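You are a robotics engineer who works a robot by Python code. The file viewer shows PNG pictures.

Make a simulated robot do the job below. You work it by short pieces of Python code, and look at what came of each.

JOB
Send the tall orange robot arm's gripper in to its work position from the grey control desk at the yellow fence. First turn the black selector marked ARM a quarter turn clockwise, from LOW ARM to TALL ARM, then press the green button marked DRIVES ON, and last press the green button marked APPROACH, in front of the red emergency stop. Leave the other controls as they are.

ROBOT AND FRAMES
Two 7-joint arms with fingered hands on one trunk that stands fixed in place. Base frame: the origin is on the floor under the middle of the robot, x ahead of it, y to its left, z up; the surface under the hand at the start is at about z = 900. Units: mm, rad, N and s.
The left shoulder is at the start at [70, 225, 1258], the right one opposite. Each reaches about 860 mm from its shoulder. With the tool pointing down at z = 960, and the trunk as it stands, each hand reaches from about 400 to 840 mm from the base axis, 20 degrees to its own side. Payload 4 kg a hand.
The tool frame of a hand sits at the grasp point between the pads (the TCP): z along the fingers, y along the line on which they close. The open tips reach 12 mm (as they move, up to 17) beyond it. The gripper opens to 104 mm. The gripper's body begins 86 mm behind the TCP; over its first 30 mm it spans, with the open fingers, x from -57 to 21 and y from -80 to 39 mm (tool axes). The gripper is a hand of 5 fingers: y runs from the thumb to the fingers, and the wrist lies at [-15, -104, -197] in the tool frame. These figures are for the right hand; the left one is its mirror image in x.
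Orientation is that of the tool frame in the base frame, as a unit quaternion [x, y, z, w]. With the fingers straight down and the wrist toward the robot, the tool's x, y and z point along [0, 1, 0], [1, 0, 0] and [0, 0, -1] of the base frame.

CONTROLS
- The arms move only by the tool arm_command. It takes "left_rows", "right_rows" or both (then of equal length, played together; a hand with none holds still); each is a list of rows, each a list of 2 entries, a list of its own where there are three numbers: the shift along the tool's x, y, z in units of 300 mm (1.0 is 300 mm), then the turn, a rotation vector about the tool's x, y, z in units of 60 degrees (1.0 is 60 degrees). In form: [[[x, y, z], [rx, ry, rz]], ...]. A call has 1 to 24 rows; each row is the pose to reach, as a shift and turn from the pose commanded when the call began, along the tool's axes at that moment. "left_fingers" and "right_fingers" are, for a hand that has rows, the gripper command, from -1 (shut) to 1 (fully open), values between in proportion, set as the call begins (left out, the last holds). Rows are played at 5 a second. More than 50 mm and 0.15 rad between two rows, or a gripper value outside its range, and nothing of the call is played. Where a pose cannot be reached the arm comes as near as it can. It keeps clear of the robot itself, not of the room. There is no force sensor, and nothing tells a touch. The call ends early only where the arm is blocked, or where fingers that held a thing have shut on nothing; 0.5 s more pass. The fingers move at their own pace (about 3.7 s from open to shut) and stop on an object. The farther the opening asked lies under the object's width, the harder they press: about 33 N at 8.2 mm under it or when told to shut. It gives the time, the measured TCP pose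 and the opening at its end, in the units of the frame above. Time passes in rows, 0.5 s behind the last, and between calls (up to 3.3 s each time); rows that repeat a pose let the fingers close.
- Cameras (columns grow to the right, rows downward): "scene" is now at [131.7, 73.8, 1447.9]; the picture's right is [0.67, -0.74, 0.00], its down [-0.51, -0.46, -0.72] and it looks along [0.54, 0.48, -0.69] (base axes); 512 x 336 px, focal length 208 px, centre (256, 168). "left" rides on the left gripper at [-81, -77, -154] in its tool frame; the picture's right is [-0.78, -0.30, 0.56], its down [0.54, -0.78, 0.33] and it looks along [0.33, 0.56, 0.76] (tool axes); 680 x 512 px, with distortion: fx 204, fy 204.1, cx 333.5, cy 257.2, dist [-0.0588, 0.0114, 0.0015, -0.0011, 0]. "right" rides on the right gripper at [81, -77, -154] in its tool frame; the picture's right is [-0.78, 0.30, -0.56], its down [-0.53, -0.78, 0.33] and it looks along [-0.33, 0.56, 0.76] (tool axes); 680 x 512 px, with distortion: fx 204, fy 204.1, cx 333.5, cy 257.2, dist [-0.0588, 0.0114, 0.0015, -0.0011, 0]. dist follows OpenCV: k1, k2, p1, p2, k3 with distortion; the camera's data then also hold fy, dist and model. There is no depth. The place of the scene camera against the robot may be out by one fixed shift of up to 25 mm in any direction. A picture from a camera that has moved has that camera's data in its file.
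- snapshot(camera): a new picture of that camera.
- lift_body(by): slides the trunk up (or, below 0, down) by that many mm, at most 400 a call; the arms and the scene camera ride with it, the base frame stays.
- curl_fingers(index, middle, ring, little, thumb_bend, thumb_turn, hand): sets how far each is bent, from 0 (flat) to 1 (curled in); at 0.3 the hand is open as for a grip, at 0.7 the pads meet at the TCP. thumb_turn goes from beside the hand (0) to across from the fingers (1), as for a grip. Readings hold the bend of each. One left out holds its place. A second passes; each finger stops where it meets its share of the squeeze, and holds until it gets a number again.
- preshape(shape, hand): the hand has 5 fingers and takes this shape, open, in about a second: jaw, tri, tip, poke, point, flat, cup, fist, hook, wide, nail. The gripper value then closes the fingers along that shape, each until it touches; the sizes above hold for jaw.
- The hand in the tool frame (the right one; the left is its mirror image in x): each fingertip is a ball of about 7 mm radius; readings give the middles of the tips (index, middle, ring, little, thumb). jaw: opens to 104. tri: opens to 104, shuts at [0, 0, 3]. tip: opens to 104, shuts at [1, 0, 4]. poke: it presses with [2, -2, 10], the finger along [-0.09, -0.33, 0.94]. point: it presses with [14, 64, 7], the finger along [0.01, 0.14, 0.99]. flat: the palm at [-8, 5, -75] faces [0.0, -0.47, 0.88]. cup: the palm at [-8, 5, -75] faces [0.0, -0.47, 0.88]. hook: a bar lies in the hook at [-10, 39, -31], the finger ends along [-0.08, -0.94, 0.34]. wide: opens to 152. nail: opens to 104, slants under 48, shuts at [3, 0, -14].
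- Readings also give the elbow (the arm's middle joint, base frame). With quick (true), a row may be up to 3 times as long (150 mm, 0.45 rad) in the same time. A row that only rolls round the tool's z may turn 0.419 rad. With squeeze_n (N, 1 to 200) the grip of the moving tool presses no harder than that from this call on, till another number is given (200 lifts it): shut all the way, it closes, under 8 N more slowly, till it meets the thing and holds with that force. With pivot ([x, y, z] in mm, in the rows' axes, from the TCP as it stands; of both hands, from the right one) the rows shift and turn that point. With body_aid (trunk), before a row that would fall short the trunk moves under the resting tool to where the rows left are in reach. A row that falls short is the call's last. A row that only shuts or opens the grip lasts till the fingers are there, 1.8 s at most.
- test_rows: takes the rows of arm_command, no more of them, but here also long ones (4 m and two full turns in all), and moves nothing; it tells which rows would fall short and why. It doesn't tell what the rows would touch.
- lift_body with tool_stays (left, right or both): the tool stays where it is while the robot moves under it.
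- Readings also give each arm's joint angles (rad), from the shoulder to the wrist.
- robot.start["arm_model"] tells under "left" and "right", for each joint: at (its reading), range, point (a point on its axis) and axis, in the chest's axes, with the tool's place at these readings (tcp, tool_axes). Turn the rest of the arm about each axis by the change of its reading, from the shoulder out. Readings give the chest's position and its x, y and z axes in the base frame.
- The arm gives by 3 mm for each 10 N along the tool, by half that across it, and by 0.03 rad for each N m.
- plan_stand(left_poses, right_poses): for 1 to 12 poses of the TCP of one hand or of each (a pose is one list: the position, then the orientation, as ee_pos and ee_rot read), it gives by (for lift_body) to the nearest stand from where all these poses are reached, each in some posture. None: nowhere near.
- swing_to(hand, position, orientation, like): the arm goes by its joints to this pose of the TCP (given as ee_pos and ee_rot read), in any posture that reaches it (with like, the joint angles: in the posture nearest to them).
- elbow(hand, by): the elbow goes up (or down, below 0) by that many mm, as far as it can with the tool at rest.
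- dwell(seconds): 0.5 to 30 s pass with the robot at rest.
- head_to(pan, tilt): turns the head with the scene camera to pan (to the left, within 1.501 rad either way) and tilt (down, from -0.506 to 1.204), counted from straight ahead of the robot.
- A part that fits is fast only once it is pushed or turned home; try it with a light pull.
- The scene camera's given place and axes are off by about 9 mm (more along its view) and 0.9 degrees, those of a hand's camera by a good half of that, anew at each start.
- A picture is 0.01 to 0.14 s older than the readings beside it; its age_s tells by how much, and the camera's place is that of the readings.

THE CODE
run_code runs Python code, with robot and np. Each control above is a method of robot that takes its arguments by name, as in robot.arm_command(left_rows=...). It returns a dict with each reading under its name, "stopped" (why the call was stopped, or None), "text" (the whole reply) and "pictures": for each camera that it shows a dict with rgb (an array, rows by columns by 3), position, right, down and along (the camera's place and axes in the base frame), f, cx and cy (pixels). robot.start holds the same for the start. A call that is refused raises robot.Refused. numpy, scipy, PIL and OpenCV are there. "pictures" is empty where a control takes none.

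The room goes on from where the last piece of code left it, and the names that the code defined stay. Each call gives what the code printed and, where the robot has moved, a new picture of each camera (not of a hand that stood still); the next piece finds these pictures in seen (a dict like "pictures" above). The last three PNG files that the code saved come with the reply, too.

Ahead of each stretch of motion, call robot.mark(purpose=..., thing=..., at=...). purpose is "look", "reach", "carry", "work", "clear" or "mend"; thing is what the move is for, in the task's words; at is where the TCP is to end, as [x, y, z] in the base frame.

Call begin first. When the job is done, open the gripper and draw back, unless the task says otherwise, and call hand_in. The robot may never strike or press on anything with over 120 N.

Request:
begin()

```text
The code runs in /workdir/runs/start0.
time_s: 0.0
left_ee_pos: [326.9, 501.4, 1228.3]
left_ee_rot: [0.707, 0.707, 0.0, 0.001]
left_gripper_width: 103.5
left_shape: jaw
left_bend: [0.3, 0.3, 0.3, 0.3, 0.3, 0.97]
left_fingertips: [[-5.7, 59.0, 3.3], [11.1, 57.9, 3.6], [28.3, 59.8, -0.2], [42.7, 57.0, -19.4], [-0.4, -59.4, 1.9]]
left_joint angles: [-0.621, 1.255, 1.487, 2.04, 1.581, -1.796, 0.159]
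left_elbow: [23.7, 545.8, 1190.3]
right_ee_pos: [476.5, 21.1, 1222.2]
right_ee_rot: [0.707, 0.707, 0.001, 0.0]
right_gripper_width: 103.7
right_shape: jaw
right_bend: [0.3, 0.3, 0.3, 0.3, 0.3, 0.97]
right_fingertips: [[5.9, 58.2, 3.3], [-11.1, 58.7, 3.1], [-27.9, 58.8, -0.6], [-42.7, 57.2, -19.2], [-1.0, -59.2, 1.7]]
right_joint angles: [1.946, 0.297, -1.452, 1.871, -1.808, 1.682, -1.595]
right_elbow: [367.2, -303.4, 1379.5]
trunk travel left (down, up): [-753.0, 187.0]
chest position: [0.3, 0.0, 1257.7]
chest axes: [[1.0, 0.0, -0.0001], [0.0, 1.0, -0.0002], [0.0001, 0.0002, 1.0]]
head pan, tilt: [0.735, 0.761]
at 0 s; pictures: scene, right, left
```

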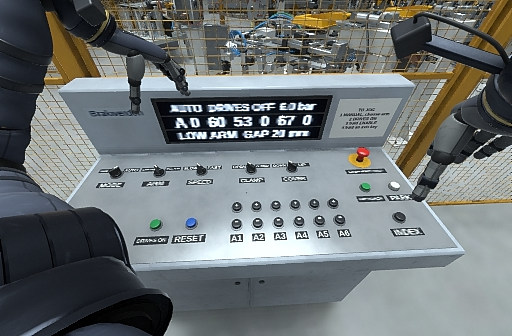

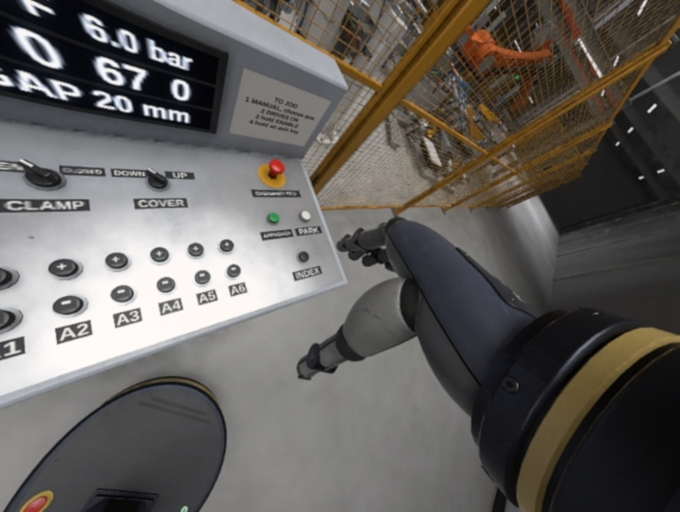

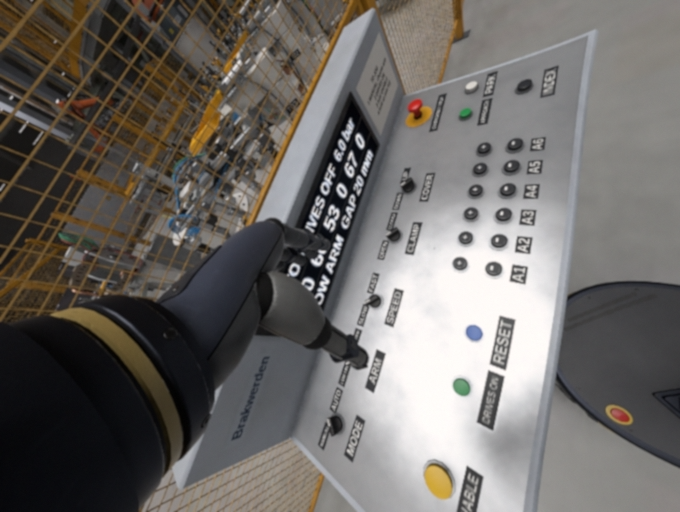

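```python
from PIL import Image
import cv2
P=robot.start['pictures']
for k,v in P.items():
    print(k,{a:b for a,b in v.items() if a!='rgb'})
    im=Image.fromarray(v['rgb']); im.resize((im.width*3,im.height*3),Image.LANCZOS).save(f'{k}0.png')
print({k:v for k,v in robot.start.items() if k not in('pictures','text')})
```

```text
scene {'position': array([ 131.7,   73.8, 1447.9]), 'right': array([ 6.699e-01, -7.425e-01,  1.000e-04]), 'down': array([-0.5124, -0.4623, -0.7237]), 'along': array([ 0.5373,  0.4847, -0.6901]), 'f': 208.3, 'cx': 256.0, 'cy': 168.0, 'age_s': 0.045}
right {'position': array([ 399.1,  103.1, 1373.5]), 'right': array([ 0.294 , -0.7769,  0.557 ]), 'down': array([-0.7769, -0.5336, -0.3342]), 'along': array([ 0.5568, -0.3345, -0.7603]), 'f': 204.0, 'cx': 333.5, 'cy': 257.2, 'fy': 204.1, 'dist': array([-0.0588,  0.0114,  0.0015, -0.0011,  0.    ]), 'model': 'radial', 'age_s': 0.027}
left {'position': array([ 248.7,  420.3, 1382.5]), 'right': array([-0.2961, -0.7758, -0.5573]), 'down': array([-0.7772,  0.5348, -0.3316]), 'along': array([ 0.5552,  0.335 , -0.7613]), 'f': 204.0, 'cx': 333.5, 'cy': 257.2, 'fy': 204.1, 'dist': array([-0.0588,  0.0114,  0.0015, -0.0011,  0.    ]), 'model': 'radial', 'age_s': 0.03}
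{'stopped': None, 'time_s': 0.0, 'left_ee_pos': [326.9, 501.4, 1228.3], 'left_ee_rot': [0.707, 0.707, 0.0, 0.001], 'left_gripper_width': 103.5, 'left_shape': 'jaw', 'left_bend': [0.3, 0.3, 0.3, 0.3, 0.3, 0.97], 'left_fingertips': [[-5.7, 59.0, 3.3], [11.1, 57.9, 3.6], [28.3, 59.8, -0.2], [42.7, 57.0, -19.4], [-0.4, -59.4, 1.9]], 'left_joint angles': [-0.621, 1.255, 1.487, 2.04, 1.581, -1.796, 0.159], 'left_elbow': [23.7, 545.8, 1190.3], 'right_ee_pos': [476.5, 21.1, 1222.2], 'right_ee_rot': [0.707, 0.707, 0.001, 0.0], 'right_gripper_width': 103.7, 'right_shape': 'jaw', 'right_bend': [0.3, 0.3, 0.3, 0.3, 0.3, 0.97], 'right_fingertips': [[5.9, 58.2, 3.3], [-11.1, 58.7, 3.1], [-27.9, 58.8, -0.6], [-42.7, 57.2, -19.2], [-1.0, -59.2, 1.7]], 'right_joint angles': [1.946, 0.297, -1.452, 1.871, -1.808, 1.682, -1.595], 'right_elbow': [367.2, -303.4, 1379.5], 'trunk travel left (down, up)': [-753.0, 187.0], 'chest position': [0.3, 0.0, 1257.7], 'chest axes': [[1.0, 0.0, -0.0001], [0.0, 1.0, -0.0002], [0.0001, 0.0002, 1.0]], 'head pan, tilt': [0.735, 0.761], 'arm_model': {'left': {'at': [-0.62081, 1.25559, 1.48702, 2.04099, 1.58057, -1.79664, 0.15917], 'range': [[-1.15192, 2.96706], [-0.40143, 2.56563], [-2.56563, 2.56563], [0.03491, 2.51327], [-2.86234, 2.86234], [-2.00713, 2.00713], [-3.00197, 3.00197]], 'point': [[69.8, 154.7, 0.1], [69.8, 224.7, 0.1], [52.0, 318.9, -24.8], [22.7, 544.7, -68.6], [88.0, 549.0, 8.6], [221.5, 516.2, 168.4], [254.6, 516.2, 124.5]], 'axis': [[0.0, -1.0, -0.0002], [0.8135, 0.0001, -0.5815], [0.1803, -0.9508, 0.252], [0.7644, -0.0258, -0.6443], [-0.6336, 0.1555, -0.7579], [-0.1272, -0.9872, -0.0962], [-0.6019, -0.0003, 0.7986]], 'slides': [False, False, False, False, False, False, False], 'tcp': [326.0, 501.3, -28.9], 'tool_axes': [[0.0007, 1.0, 0.0008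], [1.0, -0.0007, 0.0001], [0.0001, 0.0008, -1.0]]}, 'right': {'at': [1.94552, 0.29653, -1.45176, 1.87152, -1.80816, 1.6818, -1.59471], 'range': [[-1.15192, 2.96706], [-0.40143, 2.56563], [-2.56563, 2.56563], [0.03491, 2.51327], [-2.86234, 2.86234], [-2.00713, 2.00713], [-3.00197, 3.00197]], 'point': [[69.8, -155.3, 0.0], [69.8, -225.3, 0.0], [157.9, -254.2, 34.7], [368.0, -302.7, 119.9], [381.7, -204.1, 138.1], [371.7, 5.3, 160.0], [404.8, 5.3, 116.0]], 'axis': [[0.0, -1.0, -0.0002], [0.3661, 0.0002, -0.9306], [0.89, -0.2923, 0.3501], [-0.3958, -0.1138, 0.9113], [-0.0473, 0.9935, 0.1035], [-0.7983, 0.0247, -0.6017], [0.6019, 0.0003, -0.7986]], 'slides': [False, False, False, False, False, False, False], 'tcp': [476.2, 20.4, -37.3], 'tool_axes': [[0.0005, 1.0, 0.0008], [1.0, -0.0005, 0.0001], [0.0001, 0.0008, -1.0]]}}}
at 0 s; pictures: scene0.png
```

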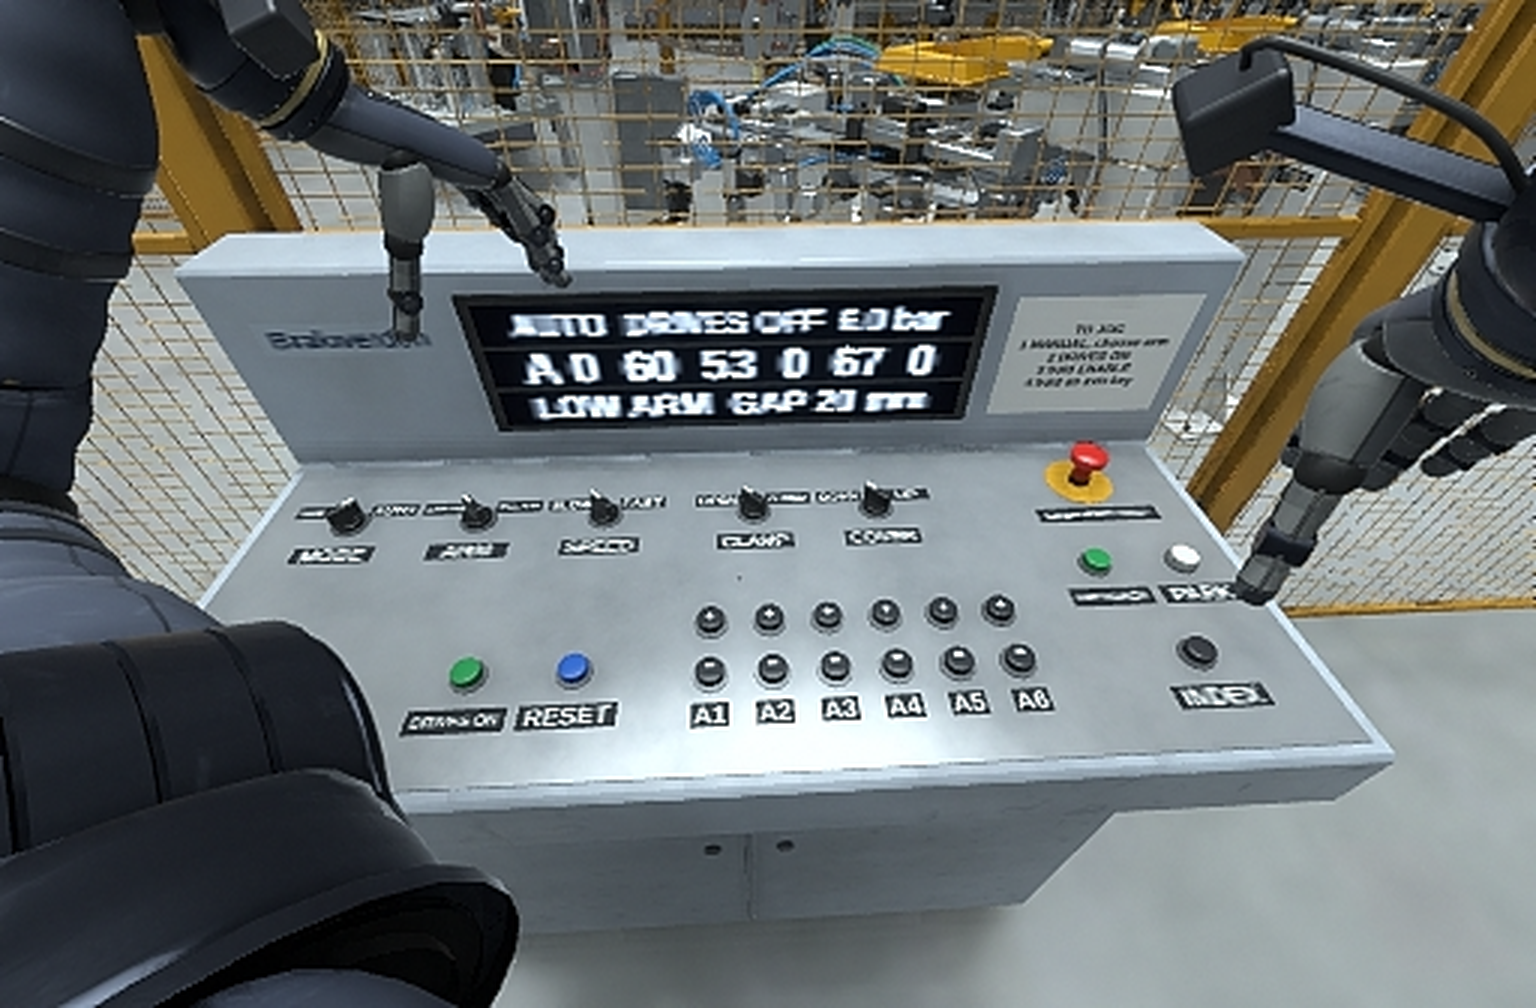

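View /workdir/runs/start0/left0.png

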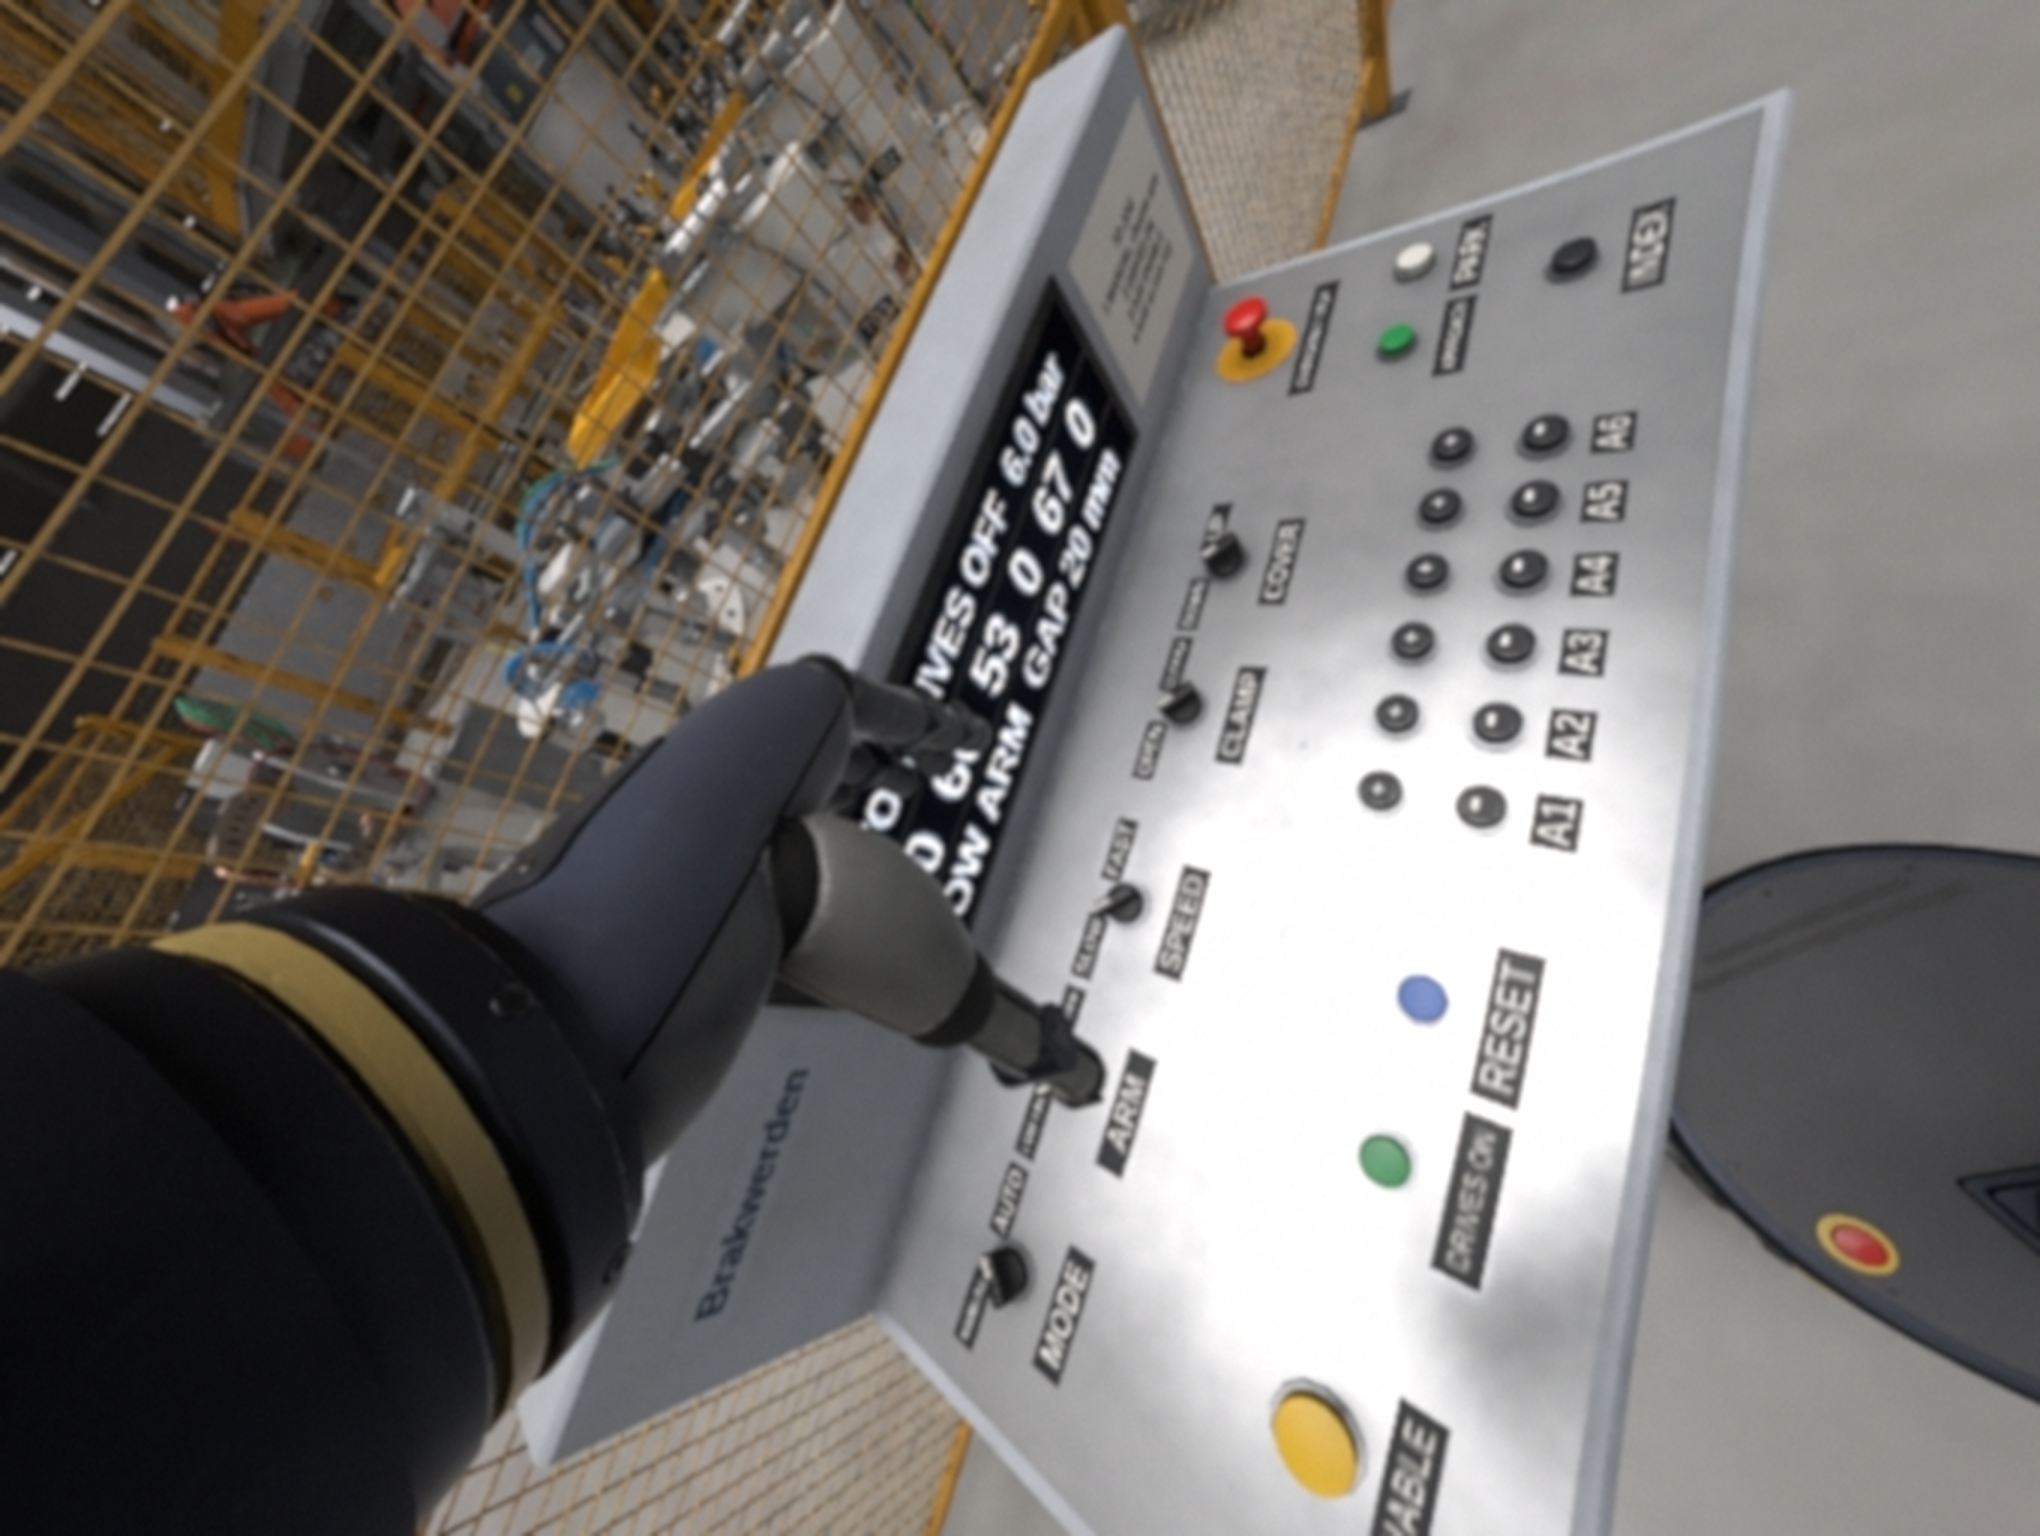

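View /workdir/runs/start0/right0.png

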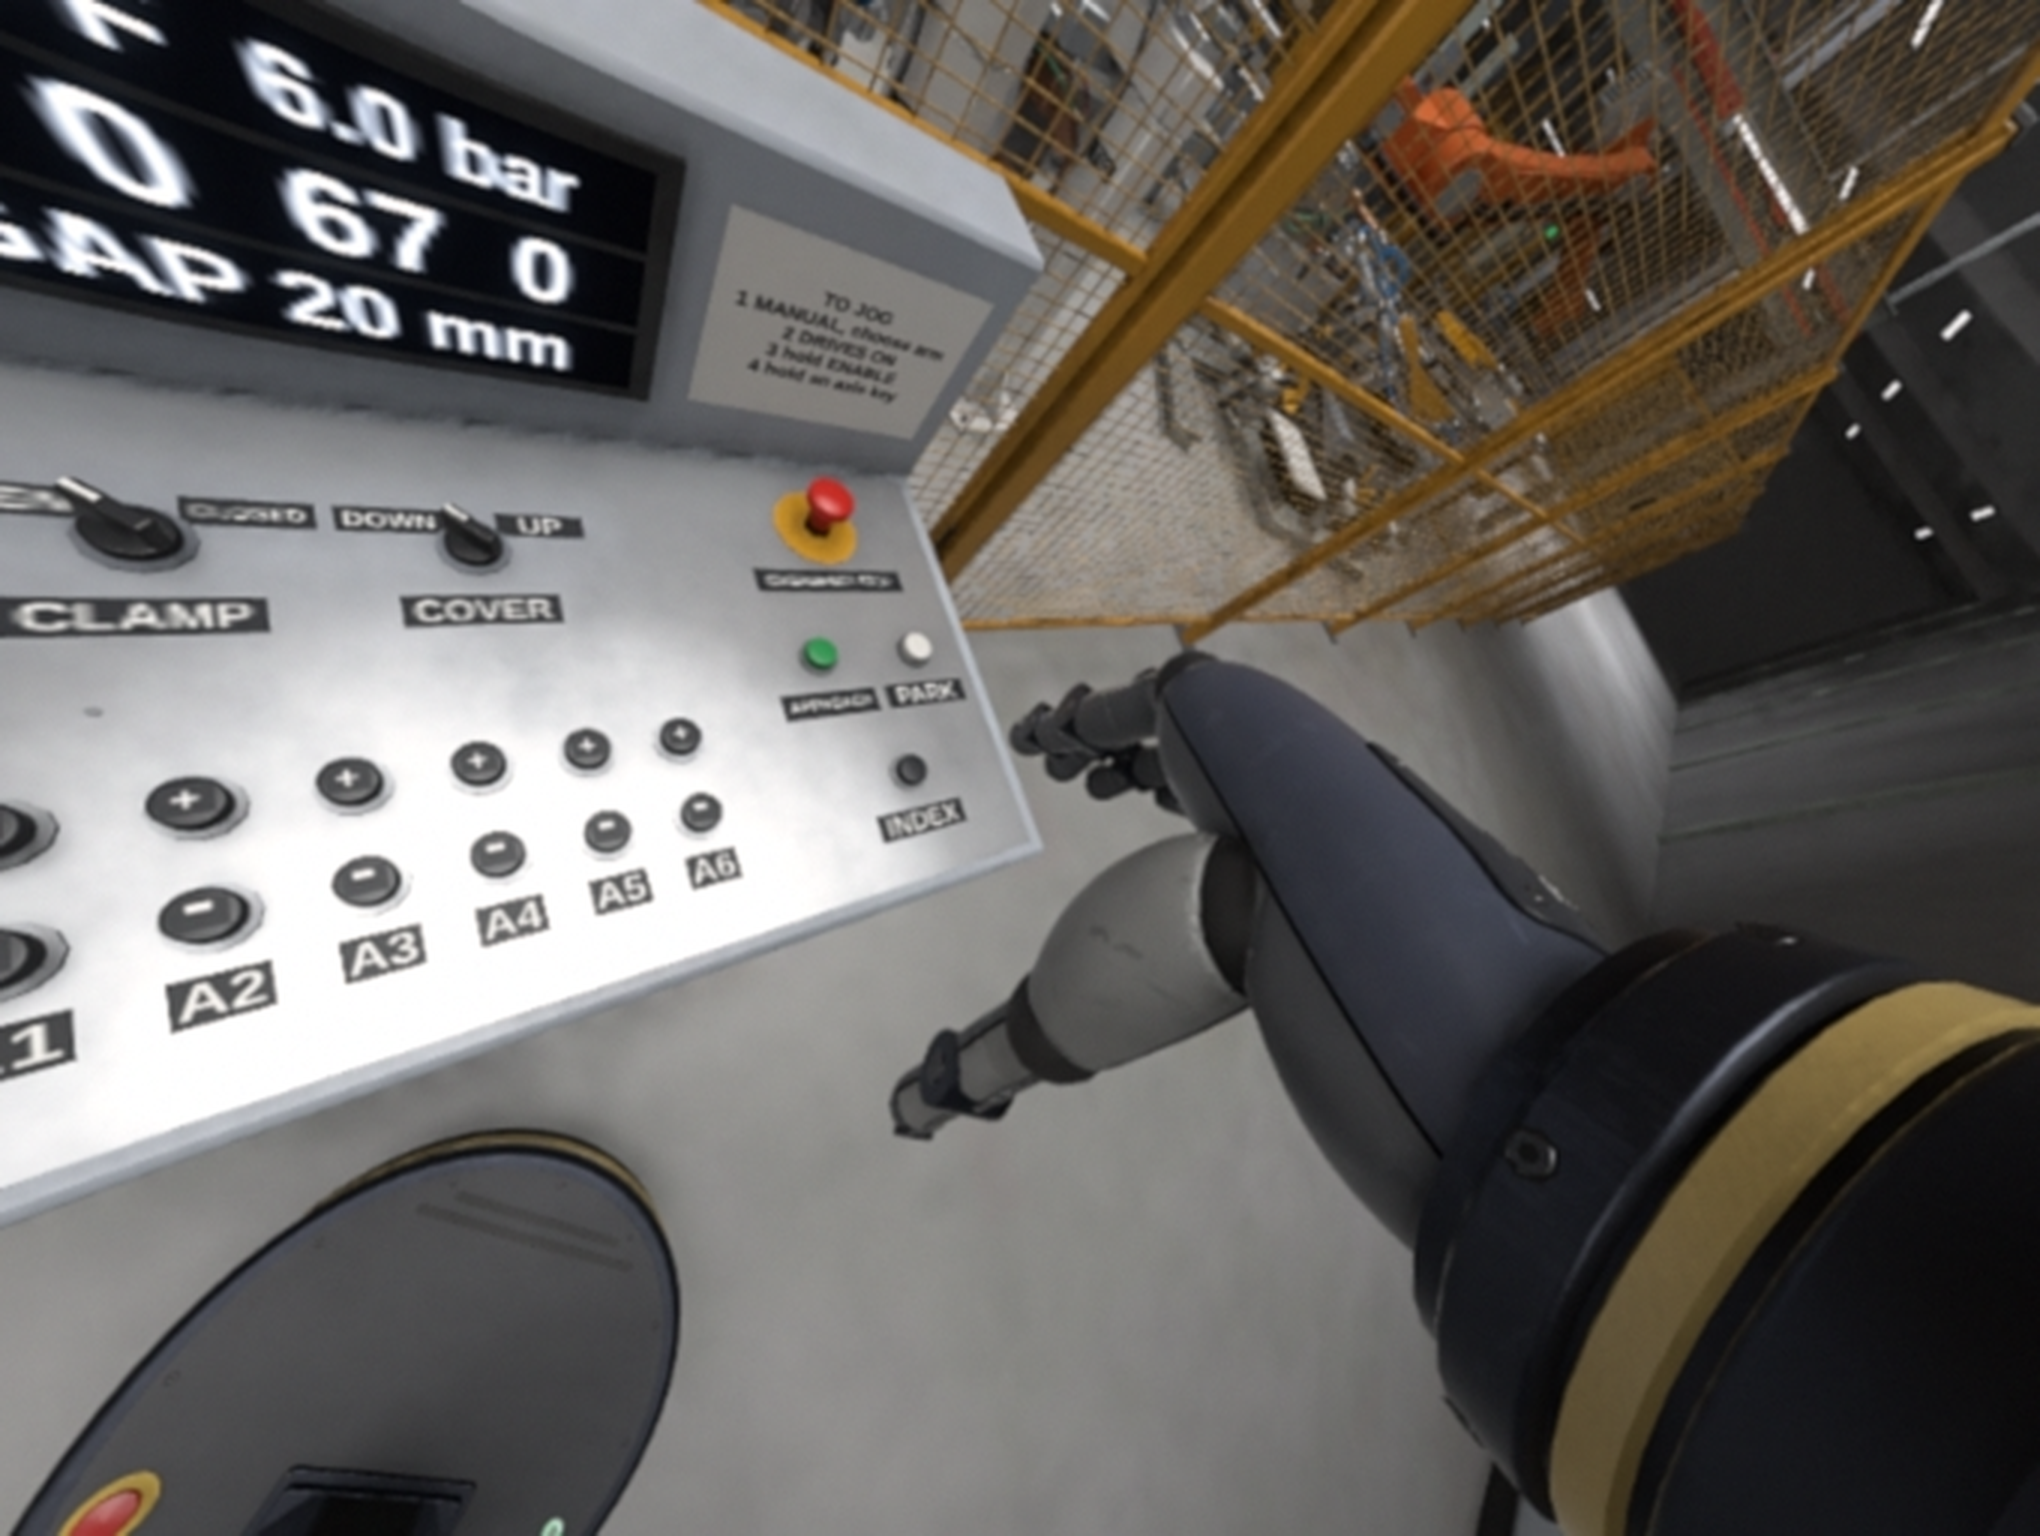

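```python
from scipy.spatial.transform import Rotation as Rot
from scipy.optimize import least_squares
def camR(c):
    M=np.array([c['right'],c['down'],c['along']],float).T
    U,_,Vt=np.linalg.svd(M); return U@Vt
def Kd(c):
    return np.array([[c['f'],0,c['cx']],[0,c.get('fy',c['f']),c['cy']],[0,0,1.]]), np.array(c.get('dist',np.zeros(5)),float)
def ray(c,uv):
    K,d=Kd(c)
    n=cv2.undistortPointsIter(np.array([[uv]],float),K,d,None,None,(3,100,1e-9))[0,0]
    v=camR(c)@np.array([n[0],n[1],1]); return np.array(c['position'],float),v/np.linalg.norm(v)
def proj(c,X):
    K,d=Kd(c); Xc=(np.atleast_2d(X)-c['position'])@camR(c)
    return cv2.projectPoints(Xc.astype(float),np.zeros(3),np.zeros(3),K,d)[0][:,0]
def tri(rs):
    A=sum(np.eye(3)-np.outer(d,d) for o,d in rs); b=sum((np.eye(3)-np.outer(d,d))@o for o,d in rs)
    X=np.linalg.solve(A,b); return X,[round(float(np.linalg.norm(np.cross(X-o,d))),1) for o,d in rs]
obs={'APP':((1096,559),(1395,340),(820,653)),'PARK':((1184,556),(1413,259),(916,646)),'INDEX':((1199,650),(1573,258),(911,769)),
'ESTOP':((1089,455),(1244,316),(831,496)),
'A2+':((769,615),(1396,713),(185,799)),'A3+':((828,613),(1411,640),(346,777)),'A4+':((886,611),(1425,572),(476,760)),'A5+':((943,608),(1438,506),(586,746)),'A6+':((999,606),(1450,444),(680,733)),
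'A2-':((772,664),(1495,720),(199,907)),'A3-':((835,661),(1508,642),(363,875)),'A4-':((898,659),(1521,568),(496,849)),'A5-':((959,656),(1533,498),(606,826)),'A6-':((1020,654),(1544,432),(702,807)),
'A1+':((710,617),(1379,790),None),'A1-':((709,667),(1479,805),None),'DRV':((466,672),(1384,1161),None),'RESET':((573,667),(1422,998),None),
'lCOVER':((883,537),(1281,561),(482,610)),'lCLAMP':((755,541),(1240,715),(135,615)),'lINDEX':((1222,695),(1648,245),(922,819)),'lAPP':((1112,596),(1454,336),(830,704)),
'lSPEED':((598,546),(1182,923),None),'lARM':((466,551),(1126,1112),None),'lMODE':((331,555),(1064,1314),None),'lRESET':((566,716),(1508,1027),None),'lDRV':((453,721),(1471,1198),None),
'lA2':((775,712),(1571,735),(222,995)),'lA6':((1033,700),(1613,431),(714,866)),'spot':((739,577),(1303,745),(93,712)),
'cFR':((1393,752),(1789,90),(1042,846)),'cBR':((1146,442),(1213,287),(905,478)),'cBL':((303,464),(878,1314),None),'cTR':((1245,256),(1122,27),(1043,266)),'cTL':((177,273),(541,1467),None),
'sTR':((997,286),(1056,277),(686,157)),'sBR':((964,418),(1139,436),(648,401))}
cams=['scene','left','right']
px=lambda p,s=3:(np.array(p,float)+.5)/s-.5
X0={}
for k,o in obs.items():
    X,e=tri([ray(P[c],px(p)) for c,p in zip(cams,o) if p]); X0[k]=X
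    s=''
    if o[2]: s=tri([ray(P[c],px(p)) for c,p in zip(cams[1:],o[1:])])
    print(k,X.round(1),e,s and (s[0].round(1),s[1]))
```

```text
APP [734.5 109.7 912.9] [4.7, 4.3, 5.7] (array([739.9, 106. , 908.3]), [4.1, 4.1])
PARK [810.1  37.8 910.1] [3.5, 4.4, 4.7] (array([815.1,  34.5, 906.6]), [4.0, 4.0])
INDEX [688.5 -12.8 908.6] [3.7, 5.4, 4.7] (array([691.4, -15.5, 907. ]), [4.6, 4.6])
ESTOP [862.9 181.1 947.2] [4.9, 1.1, 5.0] (array([871.1, 177.7, 941.2]), [1.4, 1.4])
A2+ [426.4 325.7 922.3] [10.3, 5.9, 6.0] (array([430.7, 321.6, 920.7]), [2.2, 2.2])
A3+ [469.5 284.5 920.3] [8.6, 5.3, 5.2] (array([473.2, 281. , 919.2]), [2.5, 2.5])
A4+ [512.7 243.  917.7] [7.2, 4.6, 4.8] (array([515.9, 239.9, 916.3]), [2.7, 2.7])
A5+ [555.7 201.1 917.3] [6.6, 4.5, 5.3] (array([559.2, 197.8, 914.9]), [3.3, 3.3])
A6+ [599.2 159.1 915.8] [6.6, 4.6, 5.2] (array([603.1, 155.6, 913.4]), [3.3, 3.3])
A2- [386.3 284.4 923.7] [11.3, 7.0, 5.8] (array([390.9, 280. , 923.7]), [2.3, 2.3])
A3- [428.9 243.3 921.7] [9.3, 6.1, 5.4] (array([432.7, 239.3, 921.1]), [2.9, 2.9])
A4- [472.  201.  919.4] [7.6, 5.3, 5.0] (array([475.1, 197.6, 918.6]), [3.1, 3.1])
A5- [514.7 159.3 918.7] [6.6, 4.7, 4.6] (array([517.7, 156.2, 917.6]), [3.0, 3.0])
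A6- [558.5 116.4 916.3] [6.1, 4.3, 4.6] (array([561.7, 113.1, 914.7]), [3.0, 3.0])
A1+ [377.6 366.9 938.4] [7.8, 7.8] 
A1- [339.  327.  936.8] [8.9, 8.9] 
DRV [186.8 483.8 939.7] [12.4, 12.4] 
RESET [255.1 418.2 938.5] [10.9, 10.9] 
lCOVER [604.2 308.9 910.7] [7.1, 4.4, 5.5] (array([608.2, 306. , 907.9]), [3.1, 3.1])
lCLAMP [496.4 412.1 914.9] [9.4, 4.9, 5.8] (array([500.6, 408.8, 912.3]), [2.0, 2.0])
lINDEX [655.4 -44.3 903. ] [3.5, 7.0, 5.0] (array([656.1, -44.6, 904.8]), [5.8, 5.8])
lAPP [701.9  77.7 904.6] [3.6, 5.1, 5.2] (array([705.3,  75. , 902. ]), [4.7, 4.7])
lSPEED [360.6 525.3 940.9] [8.3, 8.3] 
lARM [260.8 619.9 943.5] [11.2, 11.2] 
lMODE [161.5 717.2 943.2] [13.3, 13.3] 
lRESET [224.7 388.3 927. ] [11.6, 11.6] 
lDRV [156.4 454.3 929.6] [13.6, 13.6] 
lA2 [357.1 254.5 910.1] [11.4, 8.2, 5.5] (array([361.7, 250.2, 911.2]), [3.5, 3.5])
lA6 [529.8  86.3 905.8] [6.8, 7.1, 4.0] (array([531.9,  84.6, 908.4]), [4.6, 4.6])
spot [446.5 387.3 912.7] [11.3, 5.5, 7.6] (array([451.3, 383.2, 908.1]), [2.4, 2.4])
cFR [ 707.  -178.1  892.7] [3.2, 6.3, 4.2] (array([ 706.9, -177.4,  895.3]), [5.1, 5.1])
cBR [1020.6  143.8  895.7] [4.6, 1.3, 5.3] (array([1032.2,  139.7,  887.7]), [1.8, 1.8])
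cBL [195.  861.4 967.3] [12.1, 12.1] 
cTR [1031.6  143.6 1155.5] [5.7, 2.6, 4.8] (array([1043.5,  139.5, 1150. ]), [0.6, 0.6])
cTL [ 196.5  897.9 1181.6] [13.2, 13.2] 
sTR [ 810.9  332.5 1135.1] [8.1, 5.9, 5.9] (array([ 818.5,  330.2, 1129.1]), [3.3, 3.3])
sBR [814.  332.4 954. ] [6.5, 1.1, 5.9] (array([821.7, 330.4, 946.2]), [0.5, 0.5])
at 0 s; pictures: none, as the robot has not moved
```

```python
def adj(c,p):
    # p: shift (camera axes, mm), rotvec (camera axes)
    R0=camR(c); R=R0@Rot.from_rotvec(p[3:6]).as_matrix()
    d=dict(c); d['position']=np.array(c['position'],float)+R0@p[:3]; d['right'],d['down'],d['along']=R.T; return d
names=list(obs)
def unpack(x): return x[:18].reshape(3,6),x[18:18+3*len(names)].reshape(-1,3),x[-2:]
def res(x,flat=True):
    cp,X,zz=unpack(x); r=[]
    for j,cn in enumerate(cams):
        c=adj(P[cn],cp[j]); idx=[i for i,n in enumerate(names) if obs[n][j]]
        uv=np.array([px(obs[names[i]][j]) for i in idx])
        w=np.array([1.0 if names[i][0] in 'cE' else 0.4 for i in idx])[:,None]
        r+=list(((proj(c,X[idx])-uv)/w).ravel())
        sp,sr=(10,0.011) if cn=='scene' else (3.2,0.006)
        r+=list(cp[j,:3]/sp)+list(cp[j,3:]/sr)
    if flat:
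        for i,n in enumerate(names):
            if n[0]=='l' or n=='spot': r.append((X[i,2]-zz[0])/0.5)
            if n[0]=='A' and n[1].isdigit(): r.append((X[i,2]-zz[1])/0.5)
    return np.array(r)
x0=np.r_[np.zeros(18),np.array([X0[n] for n in names]).ravel(),900,910]
for flat in (False,True):
    s=least_squares(res,x0,args=(flat,),x_scale='jac',loss='soft_l1')
    cp,X,zz=unpack(s.x); print(s.cost,zz); print(np.c_[cp[:,:3].round(1),np.degrees(cp[:,3:]).round(2)])
    for n,x in zip(names,X): print(n,x.round(1),end='; ')
    print()
XB=dict(zip(names,X)); CP=dict(zip(cams,cp))
```

```text
27.09711577397317 [355.98350796 680.99737585]
[[ 1.48e+01  8.00e+00  1.57e+01  2.00e-01  1.00e-01 -4.00e-01]
 [-4.00e-01  6.00e-01 -6.50e+00  1.70e-01  1.50e-01  5.60e-01]
 [-1.00e+00 -1.10e+00  1.40e+00  1.00e-02  4.00e-02 -2.30e-01]]
APP [728.5 105.7 918.6]; PARK [799.4  36.2 918.9]; INDEX [680.6 -13.3 917.2]; ESTOP [854.2 175.9 952.8]; A2+ [428.8 319.3 920.4]; A3+ [470.8 278.2 920.1]; A4+ [512.9 237.  918.8]; A5+ [555.  195.2 919.1]; A6+ [597.3 153.8 919.1]; A2- [388.8 277.8 922.5]; A3- [430.3 236.9 921.9]; A4- [472.2 195.1 920.9]; A5- [513.8 153.9 921.6]; A6- [556.4 111.8 920.5]; A1+ [386.6 360.5 921.4]; A1- [345.9 319.2 922.9]; DRV [191.5 483.8 918.6]; RESET [261.5 414.6 919.3]; lCOVER [603.7 302.1 911.5]; lCLAMP [498.6 406.  912.5]; lINDEX [648.3 -44.  911.8]; lAPP [696.1  74.4 910.8]; lSPEED [374.2 530.2 911.3]; lARM [270.3 633.2 910.5]; lMODE [165.9 735.2 912.4]; lRESET [229.9 383.4 910.4]; lDRV [160.5 452.6 910.5]; lA2 [359.3 248.2 909.8]; lA6 [527.6  82.6 911.1]; spot [449.7 381.1 907.7]; cFR [ 693.7 -170.5  907.2]; cBR [1005.2  139.7  904.7]; cBL [201.5 899.  929.1]; cTR [1010.8  140.1 1159.8]; cTL [ 202.6  922.  1165.3]; sTR [ 811.   327.5 1134.2]; sBR [810.7 325.3 954.9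]; 
33.48601026285172 [910.12002045 920.48439612]
[[14.6   8.6  15.7   0.27  0.12 -0.39]
 [-0.3   0.6  -6.8   0.21  0.05  0.63]
 [-1.   -1.2   1.3   0.03  0.03 -0.19]]
APP [728.9 105.9 918.5]; PARK [799.9  36.3 918.8]; INDEX [681.1 -13.2 916.8]; ESTOP [854.4 176.1 953.1]; A2+ [429.1 319.7 920.4]; A3+ [471.1 278.6 920.4]; A4+ [512.8 237.2 920.3]; A5+ [554.8 195.6 920.3]; A6+ [596.9 154.3 920.3]; A2- [389.2 278.9 920.7]; A3- [430.8 237.5 920.7]; A4- [472.6 195.5 920.5]; A5- [514.4 154.2 920.6]; A6- [556.6 112.1 920.5]; A1+ [387.2 361.  920.5]; A1- [346.6 319.6 920.6]; DRV [191.8 484.6 917.9]; RESET [261.9 415.3 918.6]; lCOVER [604.8 303.  910.2]; lCLAMP [499.5 407.8 910.3]; lINDEX [649.4 -44.5 910.2]; lAPP [696.8  74.5 910.1]; lSPEED [375.1 531.4 910.1]; lARM [270.8 634.3 910.1]; lMODE [166.1 738.  910.1]; lRESET [230.2 384.1 910.1]; lDRV [160.7 453.3 910.1]; lA2 [359.5 248.6 910. ]; lA6 [528.1  82.7 910.2]; spot [449.7 380.5 909.9]; cFR [ 694.2 -170.7  906.5]; cBR [1005.6  139.8  905. ]; cBL [201.9 902.3 927.6]; cTR [1010.3  140.  1160.4]; cTL [ 202.7  926.  1164.7]; sTR [ 810.7  327.3 1134.8]; sBR [811.  325.5 955.3];
at 0 s; pictures: none, as the robot has not moved
```

```python
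PA={k:adj(P[k],CP[k]) for k in cams}
def crop(img,u,v,h,s):
    M=np.array([[s,0,-(u-h)*s],[0,s,-(v-h)*s]],float)
    return cv2.warpAffine(img,M,(int(2*h*s),int(2*h*s)),flags=cv2.INTER_CUBIC)
def onz(c,uv,z):
    o,d=ray(c,uv); return o+d*(z-o[2])/d[2]
print(onz(PA['scene'],px((477,517)),912))
a=np.hstack([crop(P['right']['rgb'],40,175,30,10),crop(P['right']['rgb'],157,178,30,10),crop(P['left']['rgb'],335,424,30,10)])
b=np.hstack([crop(P['left']['rgb'],373,301,30,10),crop(P['scene']['rgb'],158,170,30,10),crop(P['left']['rgb'],358,358,30,10)])
Image.fromarray(np.vstack([a,b])).save('z.png')
er=XB['lCOVER']-XB['lMODE']; er[2]=0; er/=np.linalg.norm(er); eb=np.array([-er[1],er[0],0]); print(er,eb)
for n in names: print(n,round(XB[n]@er,1),round(XB[n]@eb,1),round(XB[n][2],1),end='; ')
def rect(c,ctr,half,z,s=4):
    g=np.arange(-half,half,1/s); U,V=np.meshgrid(g,-g)
    X=np.array([ctr[0],ctr[1],z])+U[...,None]*er+V[...,None]*eb
    uv=proj(c,X.reshape(-1,3)).reshape(*U.shape,2).astype(np.float32)
    return cv2.remap(c['rgb'],uv[...,0],uv[...,1],cv2.INTER_CUBIC)
```

```text
[305.78709994 673.0903521  912.        ]
[ 0.71017996 -0.70402018  0.        ] [0.70402018 0.71017996 0.        ]
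APP 443.1 588.4 918.5; PARK 542.5 588.9 918.8; INDEX 493.0 470.1 916.8; ESTOP 482.8 726.6 953.1; A2+ 79.7 529.2 920.4; A3+ 138.4 529.5 920.4; A4+ 197.2 529.5 920.3; A5+ 256.3 529.5 920.3; A6+ 315.3 529.8 920.3; A2- 80.1 472.1 920.7; A3- 138.7 471.9 920.7; A4- 198.0 471.5 920.5; A5- 256.7 471.7 920.6; A6- 316.4 471.5 920.5; A1+ 20.8 529.0 920.5; A1- 21.2 471.0 920.6; DRV -205.0 479.2 917.9; RESET -106.4 479.3 918.6; lCOVER 216.2 641.0 910.2; lCLAMP 67.7 641.2 910.3; lINDEX 492.5 425.6 910.2; lAPP 442.4 543.5 910.1; lSPEED -107.7 641.4 910.1; lARM -254.2 641.1 910.1; lMODE -401.6 641.0 910.1; lRESET -106.9 434.8 910.1; lDRV -205.0 435.1 910.1; lA2 80.3 429.6 910.0; lA6 316.8 430.6 910.2; spot 51.5 586.8 909.9; cFR 613.2 367.5 906.5; cBR 615.7 807.2 905.0; cBL -491.9 782.9 927.6; cTR 618.9 810.7 1160.4; cTL -508.0 800.4 1164.7; sTR 345.3 803.2 1134.8; sBR 346.8 802.2 955.3;
at 0 s; pictures: z.png
```

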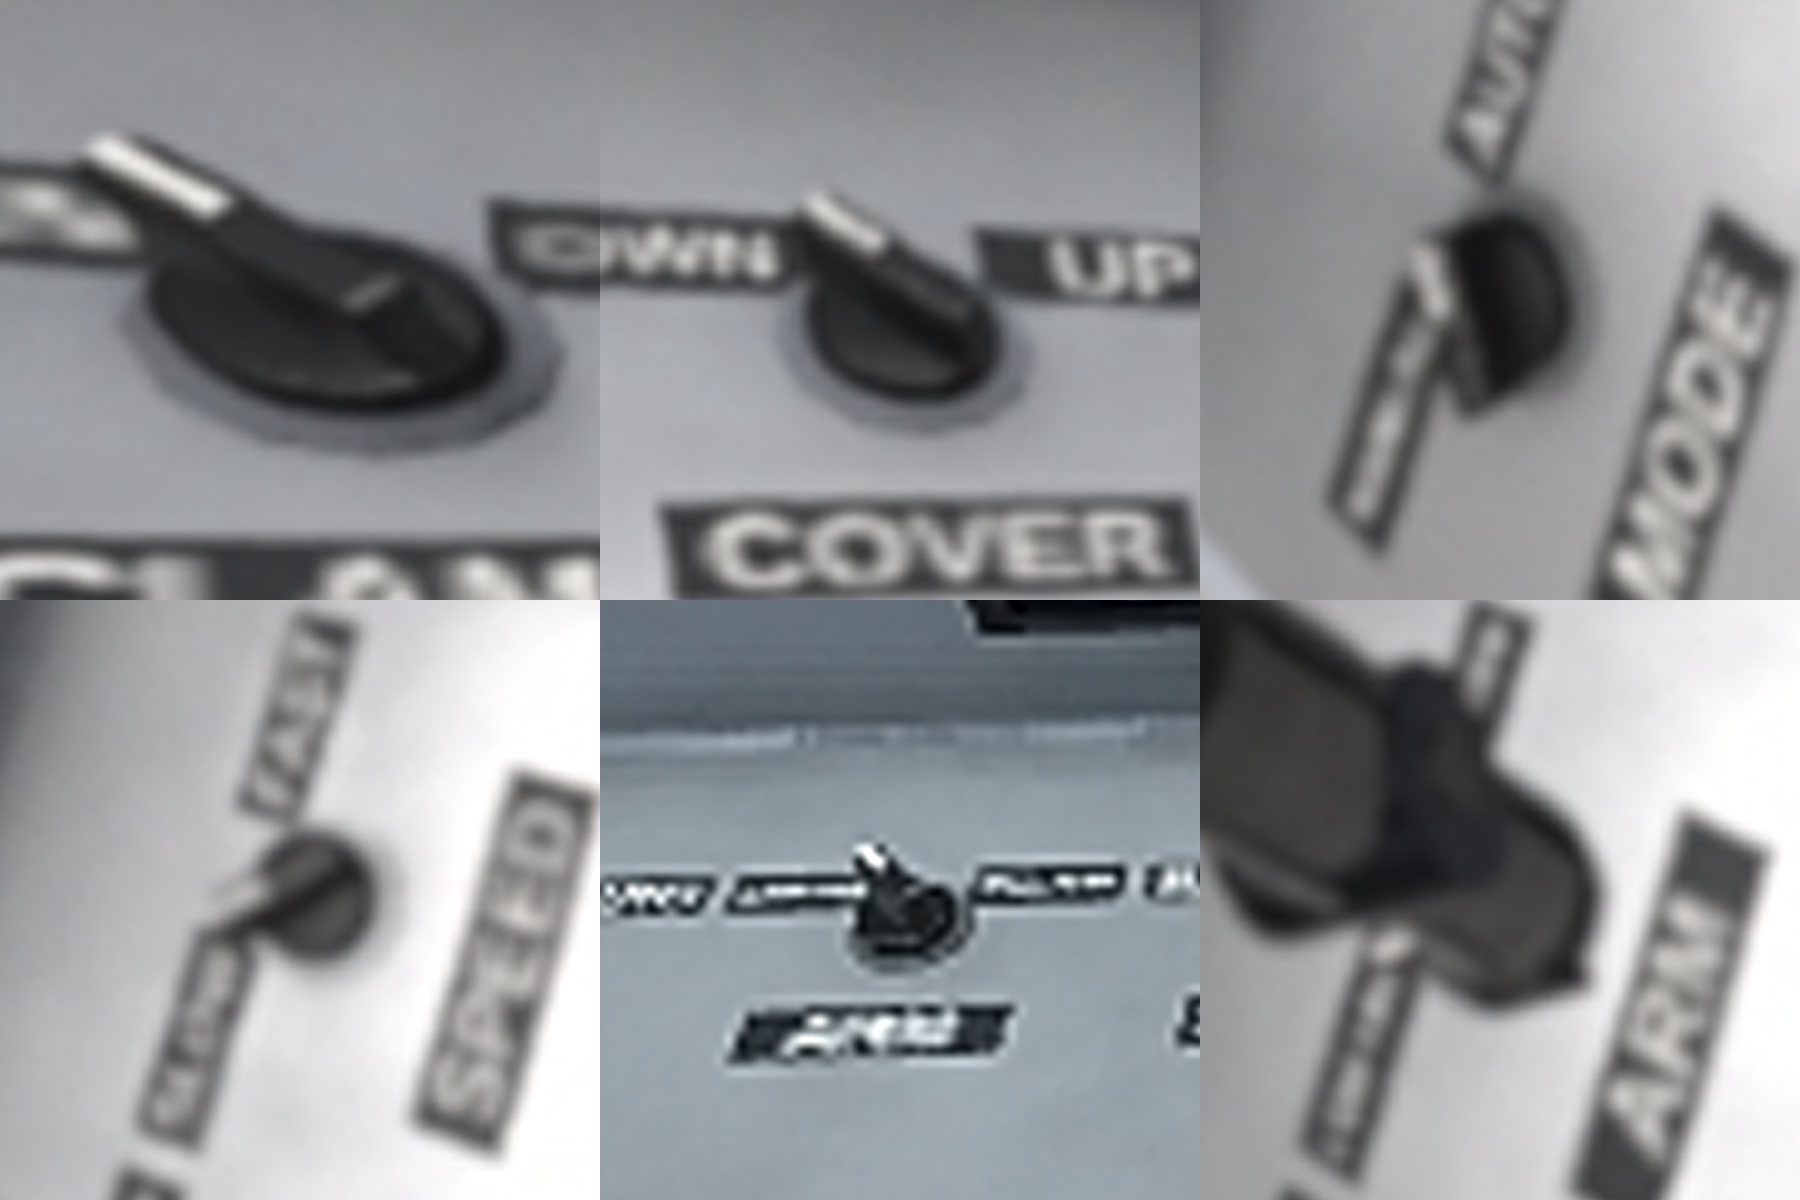

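```python
D=lambda X:np.array([X@er,X@eb,X[2]]).round(1)
c=PA['right']
print('bezel',[D(onz(c,p,912)) for p in [(22,176.5),(66.3,180.5),(47,190.5),(30,186)]])
for z in (930,935,940,945):
    print(z,[D(onz(c,p,z)) for p in [(19.0,159.5),(32,165.7),(47.2,174.3),(44,176),(50.5,172.6)]])
    print('  cover',[D(onz(c,p,z)) for p in [(148,168.2),(155,172.3),(162.5,179.2)]])
    print('  mode',[D(onz(PA['left'],p,z)) for p in [(326.7,418.7),(329,425.5),(332.7,435)]])
    print('  speed',[D(onz(PA['left'],p,z)) for p in [(363.5,302.5),(369.5,299)]])
print('mode base',D(onz(PA['left'],(335.5,423.5),912)),'speed base',D(onz(PA['left'],(375.3,301),912)))
print('ARM stripe',[D(tri([ray(PA['scene'],(155,165.7)),ray(PA['left'],(346.7,362.3))])[0])])
ims=[rect(PA['right'],67.7*er+692*eb,75,910),rect(PA['left'],-107.7*er+692*eb,75,910),rect(PA['left'],-401.6*er+692*eb,75,910)]
ims2=[rect(PA['scene'],-254*er+692*eb,75,910),rect(PA['left'],-254*er+692*eb,75,910),rect(PA['left'],XB['DRV'],75,910)]
Image.fromarray(np.vstack([np.hstack(ims),np.hstack(ims2)])).save('z.png')
```

```text
bezel [array([ 50.4, 690.6, 912. ]), array([ 92.8, 686.9, 912. ]), array([ 71.7, 666.3, 912. ]), array([ 56.4, 673.7, 912. ])]
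930 [array([ 55.9, 707.8, 930. ]), array([ 66.2, 698.4, 930. ]), array([ 79.1, 684.2, 930. ]), array([ 75.9, 680.7, 930. ]), array([ 82.5, 687.8, 930. ])]
  cover [array([206.5, 708.4, 930. ]), array([216.5, 699.4, 930. ]), array([226.6, 683.3, 930. ])]
  mode [array([-397.1,  708.1,  930. ]), array([-405.6,  697.3,  930. ]), array([-416.3,  681.7,  930. ])]
  speed [array([-119.6,  709.8,  930. ]), array([-107. ,  697.2,  930. ])]
935 [array([ 57.6, 703.9, 935. ]), array([ 67.8, 694.6, 935. ]), array([ 80.6, 680.5, 935. ]), array([ 77.5, 677. , 935. ]), array([ 84., 684., 935.])]
  cover [array([206.5, 704.4, 935. ]), array([216.4, 695.5, 935. ]), array([226.4, 679.6, 935. ])]
  mode [array([-394.1,  705.5,  935. ]), array([-402.5,  694.8,  935. ]), array([-413. ,  679.4,  935. ])]
  speed [array([-119.6,  707.2,  935. ]), array([-107.1,  694.7,  935. ])]
940 [array([ 59.4, 699.9, 940. ]), array([ 69.5, 690.7, 940. ]), array([ 82.1, 676.7, 940. ]), array([ 79. , 673.3, 940. ]), array([ 85.4, 680.3, 940. ])]
  cover [array([206.6, 700.5, 940. ]), array([216.4, 691.6, 940. ]), array([226.2, 675.9, 940. ])]
  mode [array([-391.1,  702.9,  940. ]), array([-399.4,  692.3,  940. ]), array([-409.8,  677. ,  940. ])]
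  speed [array([-119.6,  704.6,  940. ]), array([-107.3,  692.2,  940. ])]
945 [array([ 61.1, 695.9, 945. ]), array([ 71.1, 686.8, 945. ]), array([ 83.6, 673. , 945. ]), array([ 80.5, 669.6, 945. ]), array([ 86.9, 676.5, 945. ])]
  cover [array([206.6, 696.5, 945. ]), array([216.3, 687.7, 945. ]), array([226.1, 672.2, 945. ])]
  mode [array([-388. ,  700.3,  945. ]), array([-396.2,  689.9,  945. ]), array([-406.6,  674.7,  945. ])]
  speed [array([-119.7,  702. ,  945. ]), array([-107.4,  689.8,  945. ])]
mode base [-403.1  692.2  912. ] speed base [-106.7  689.5  912. ]
ARM stripe [array([-262.7,  700.3,  936.6])]
at 0 s; pictures: z.png
```

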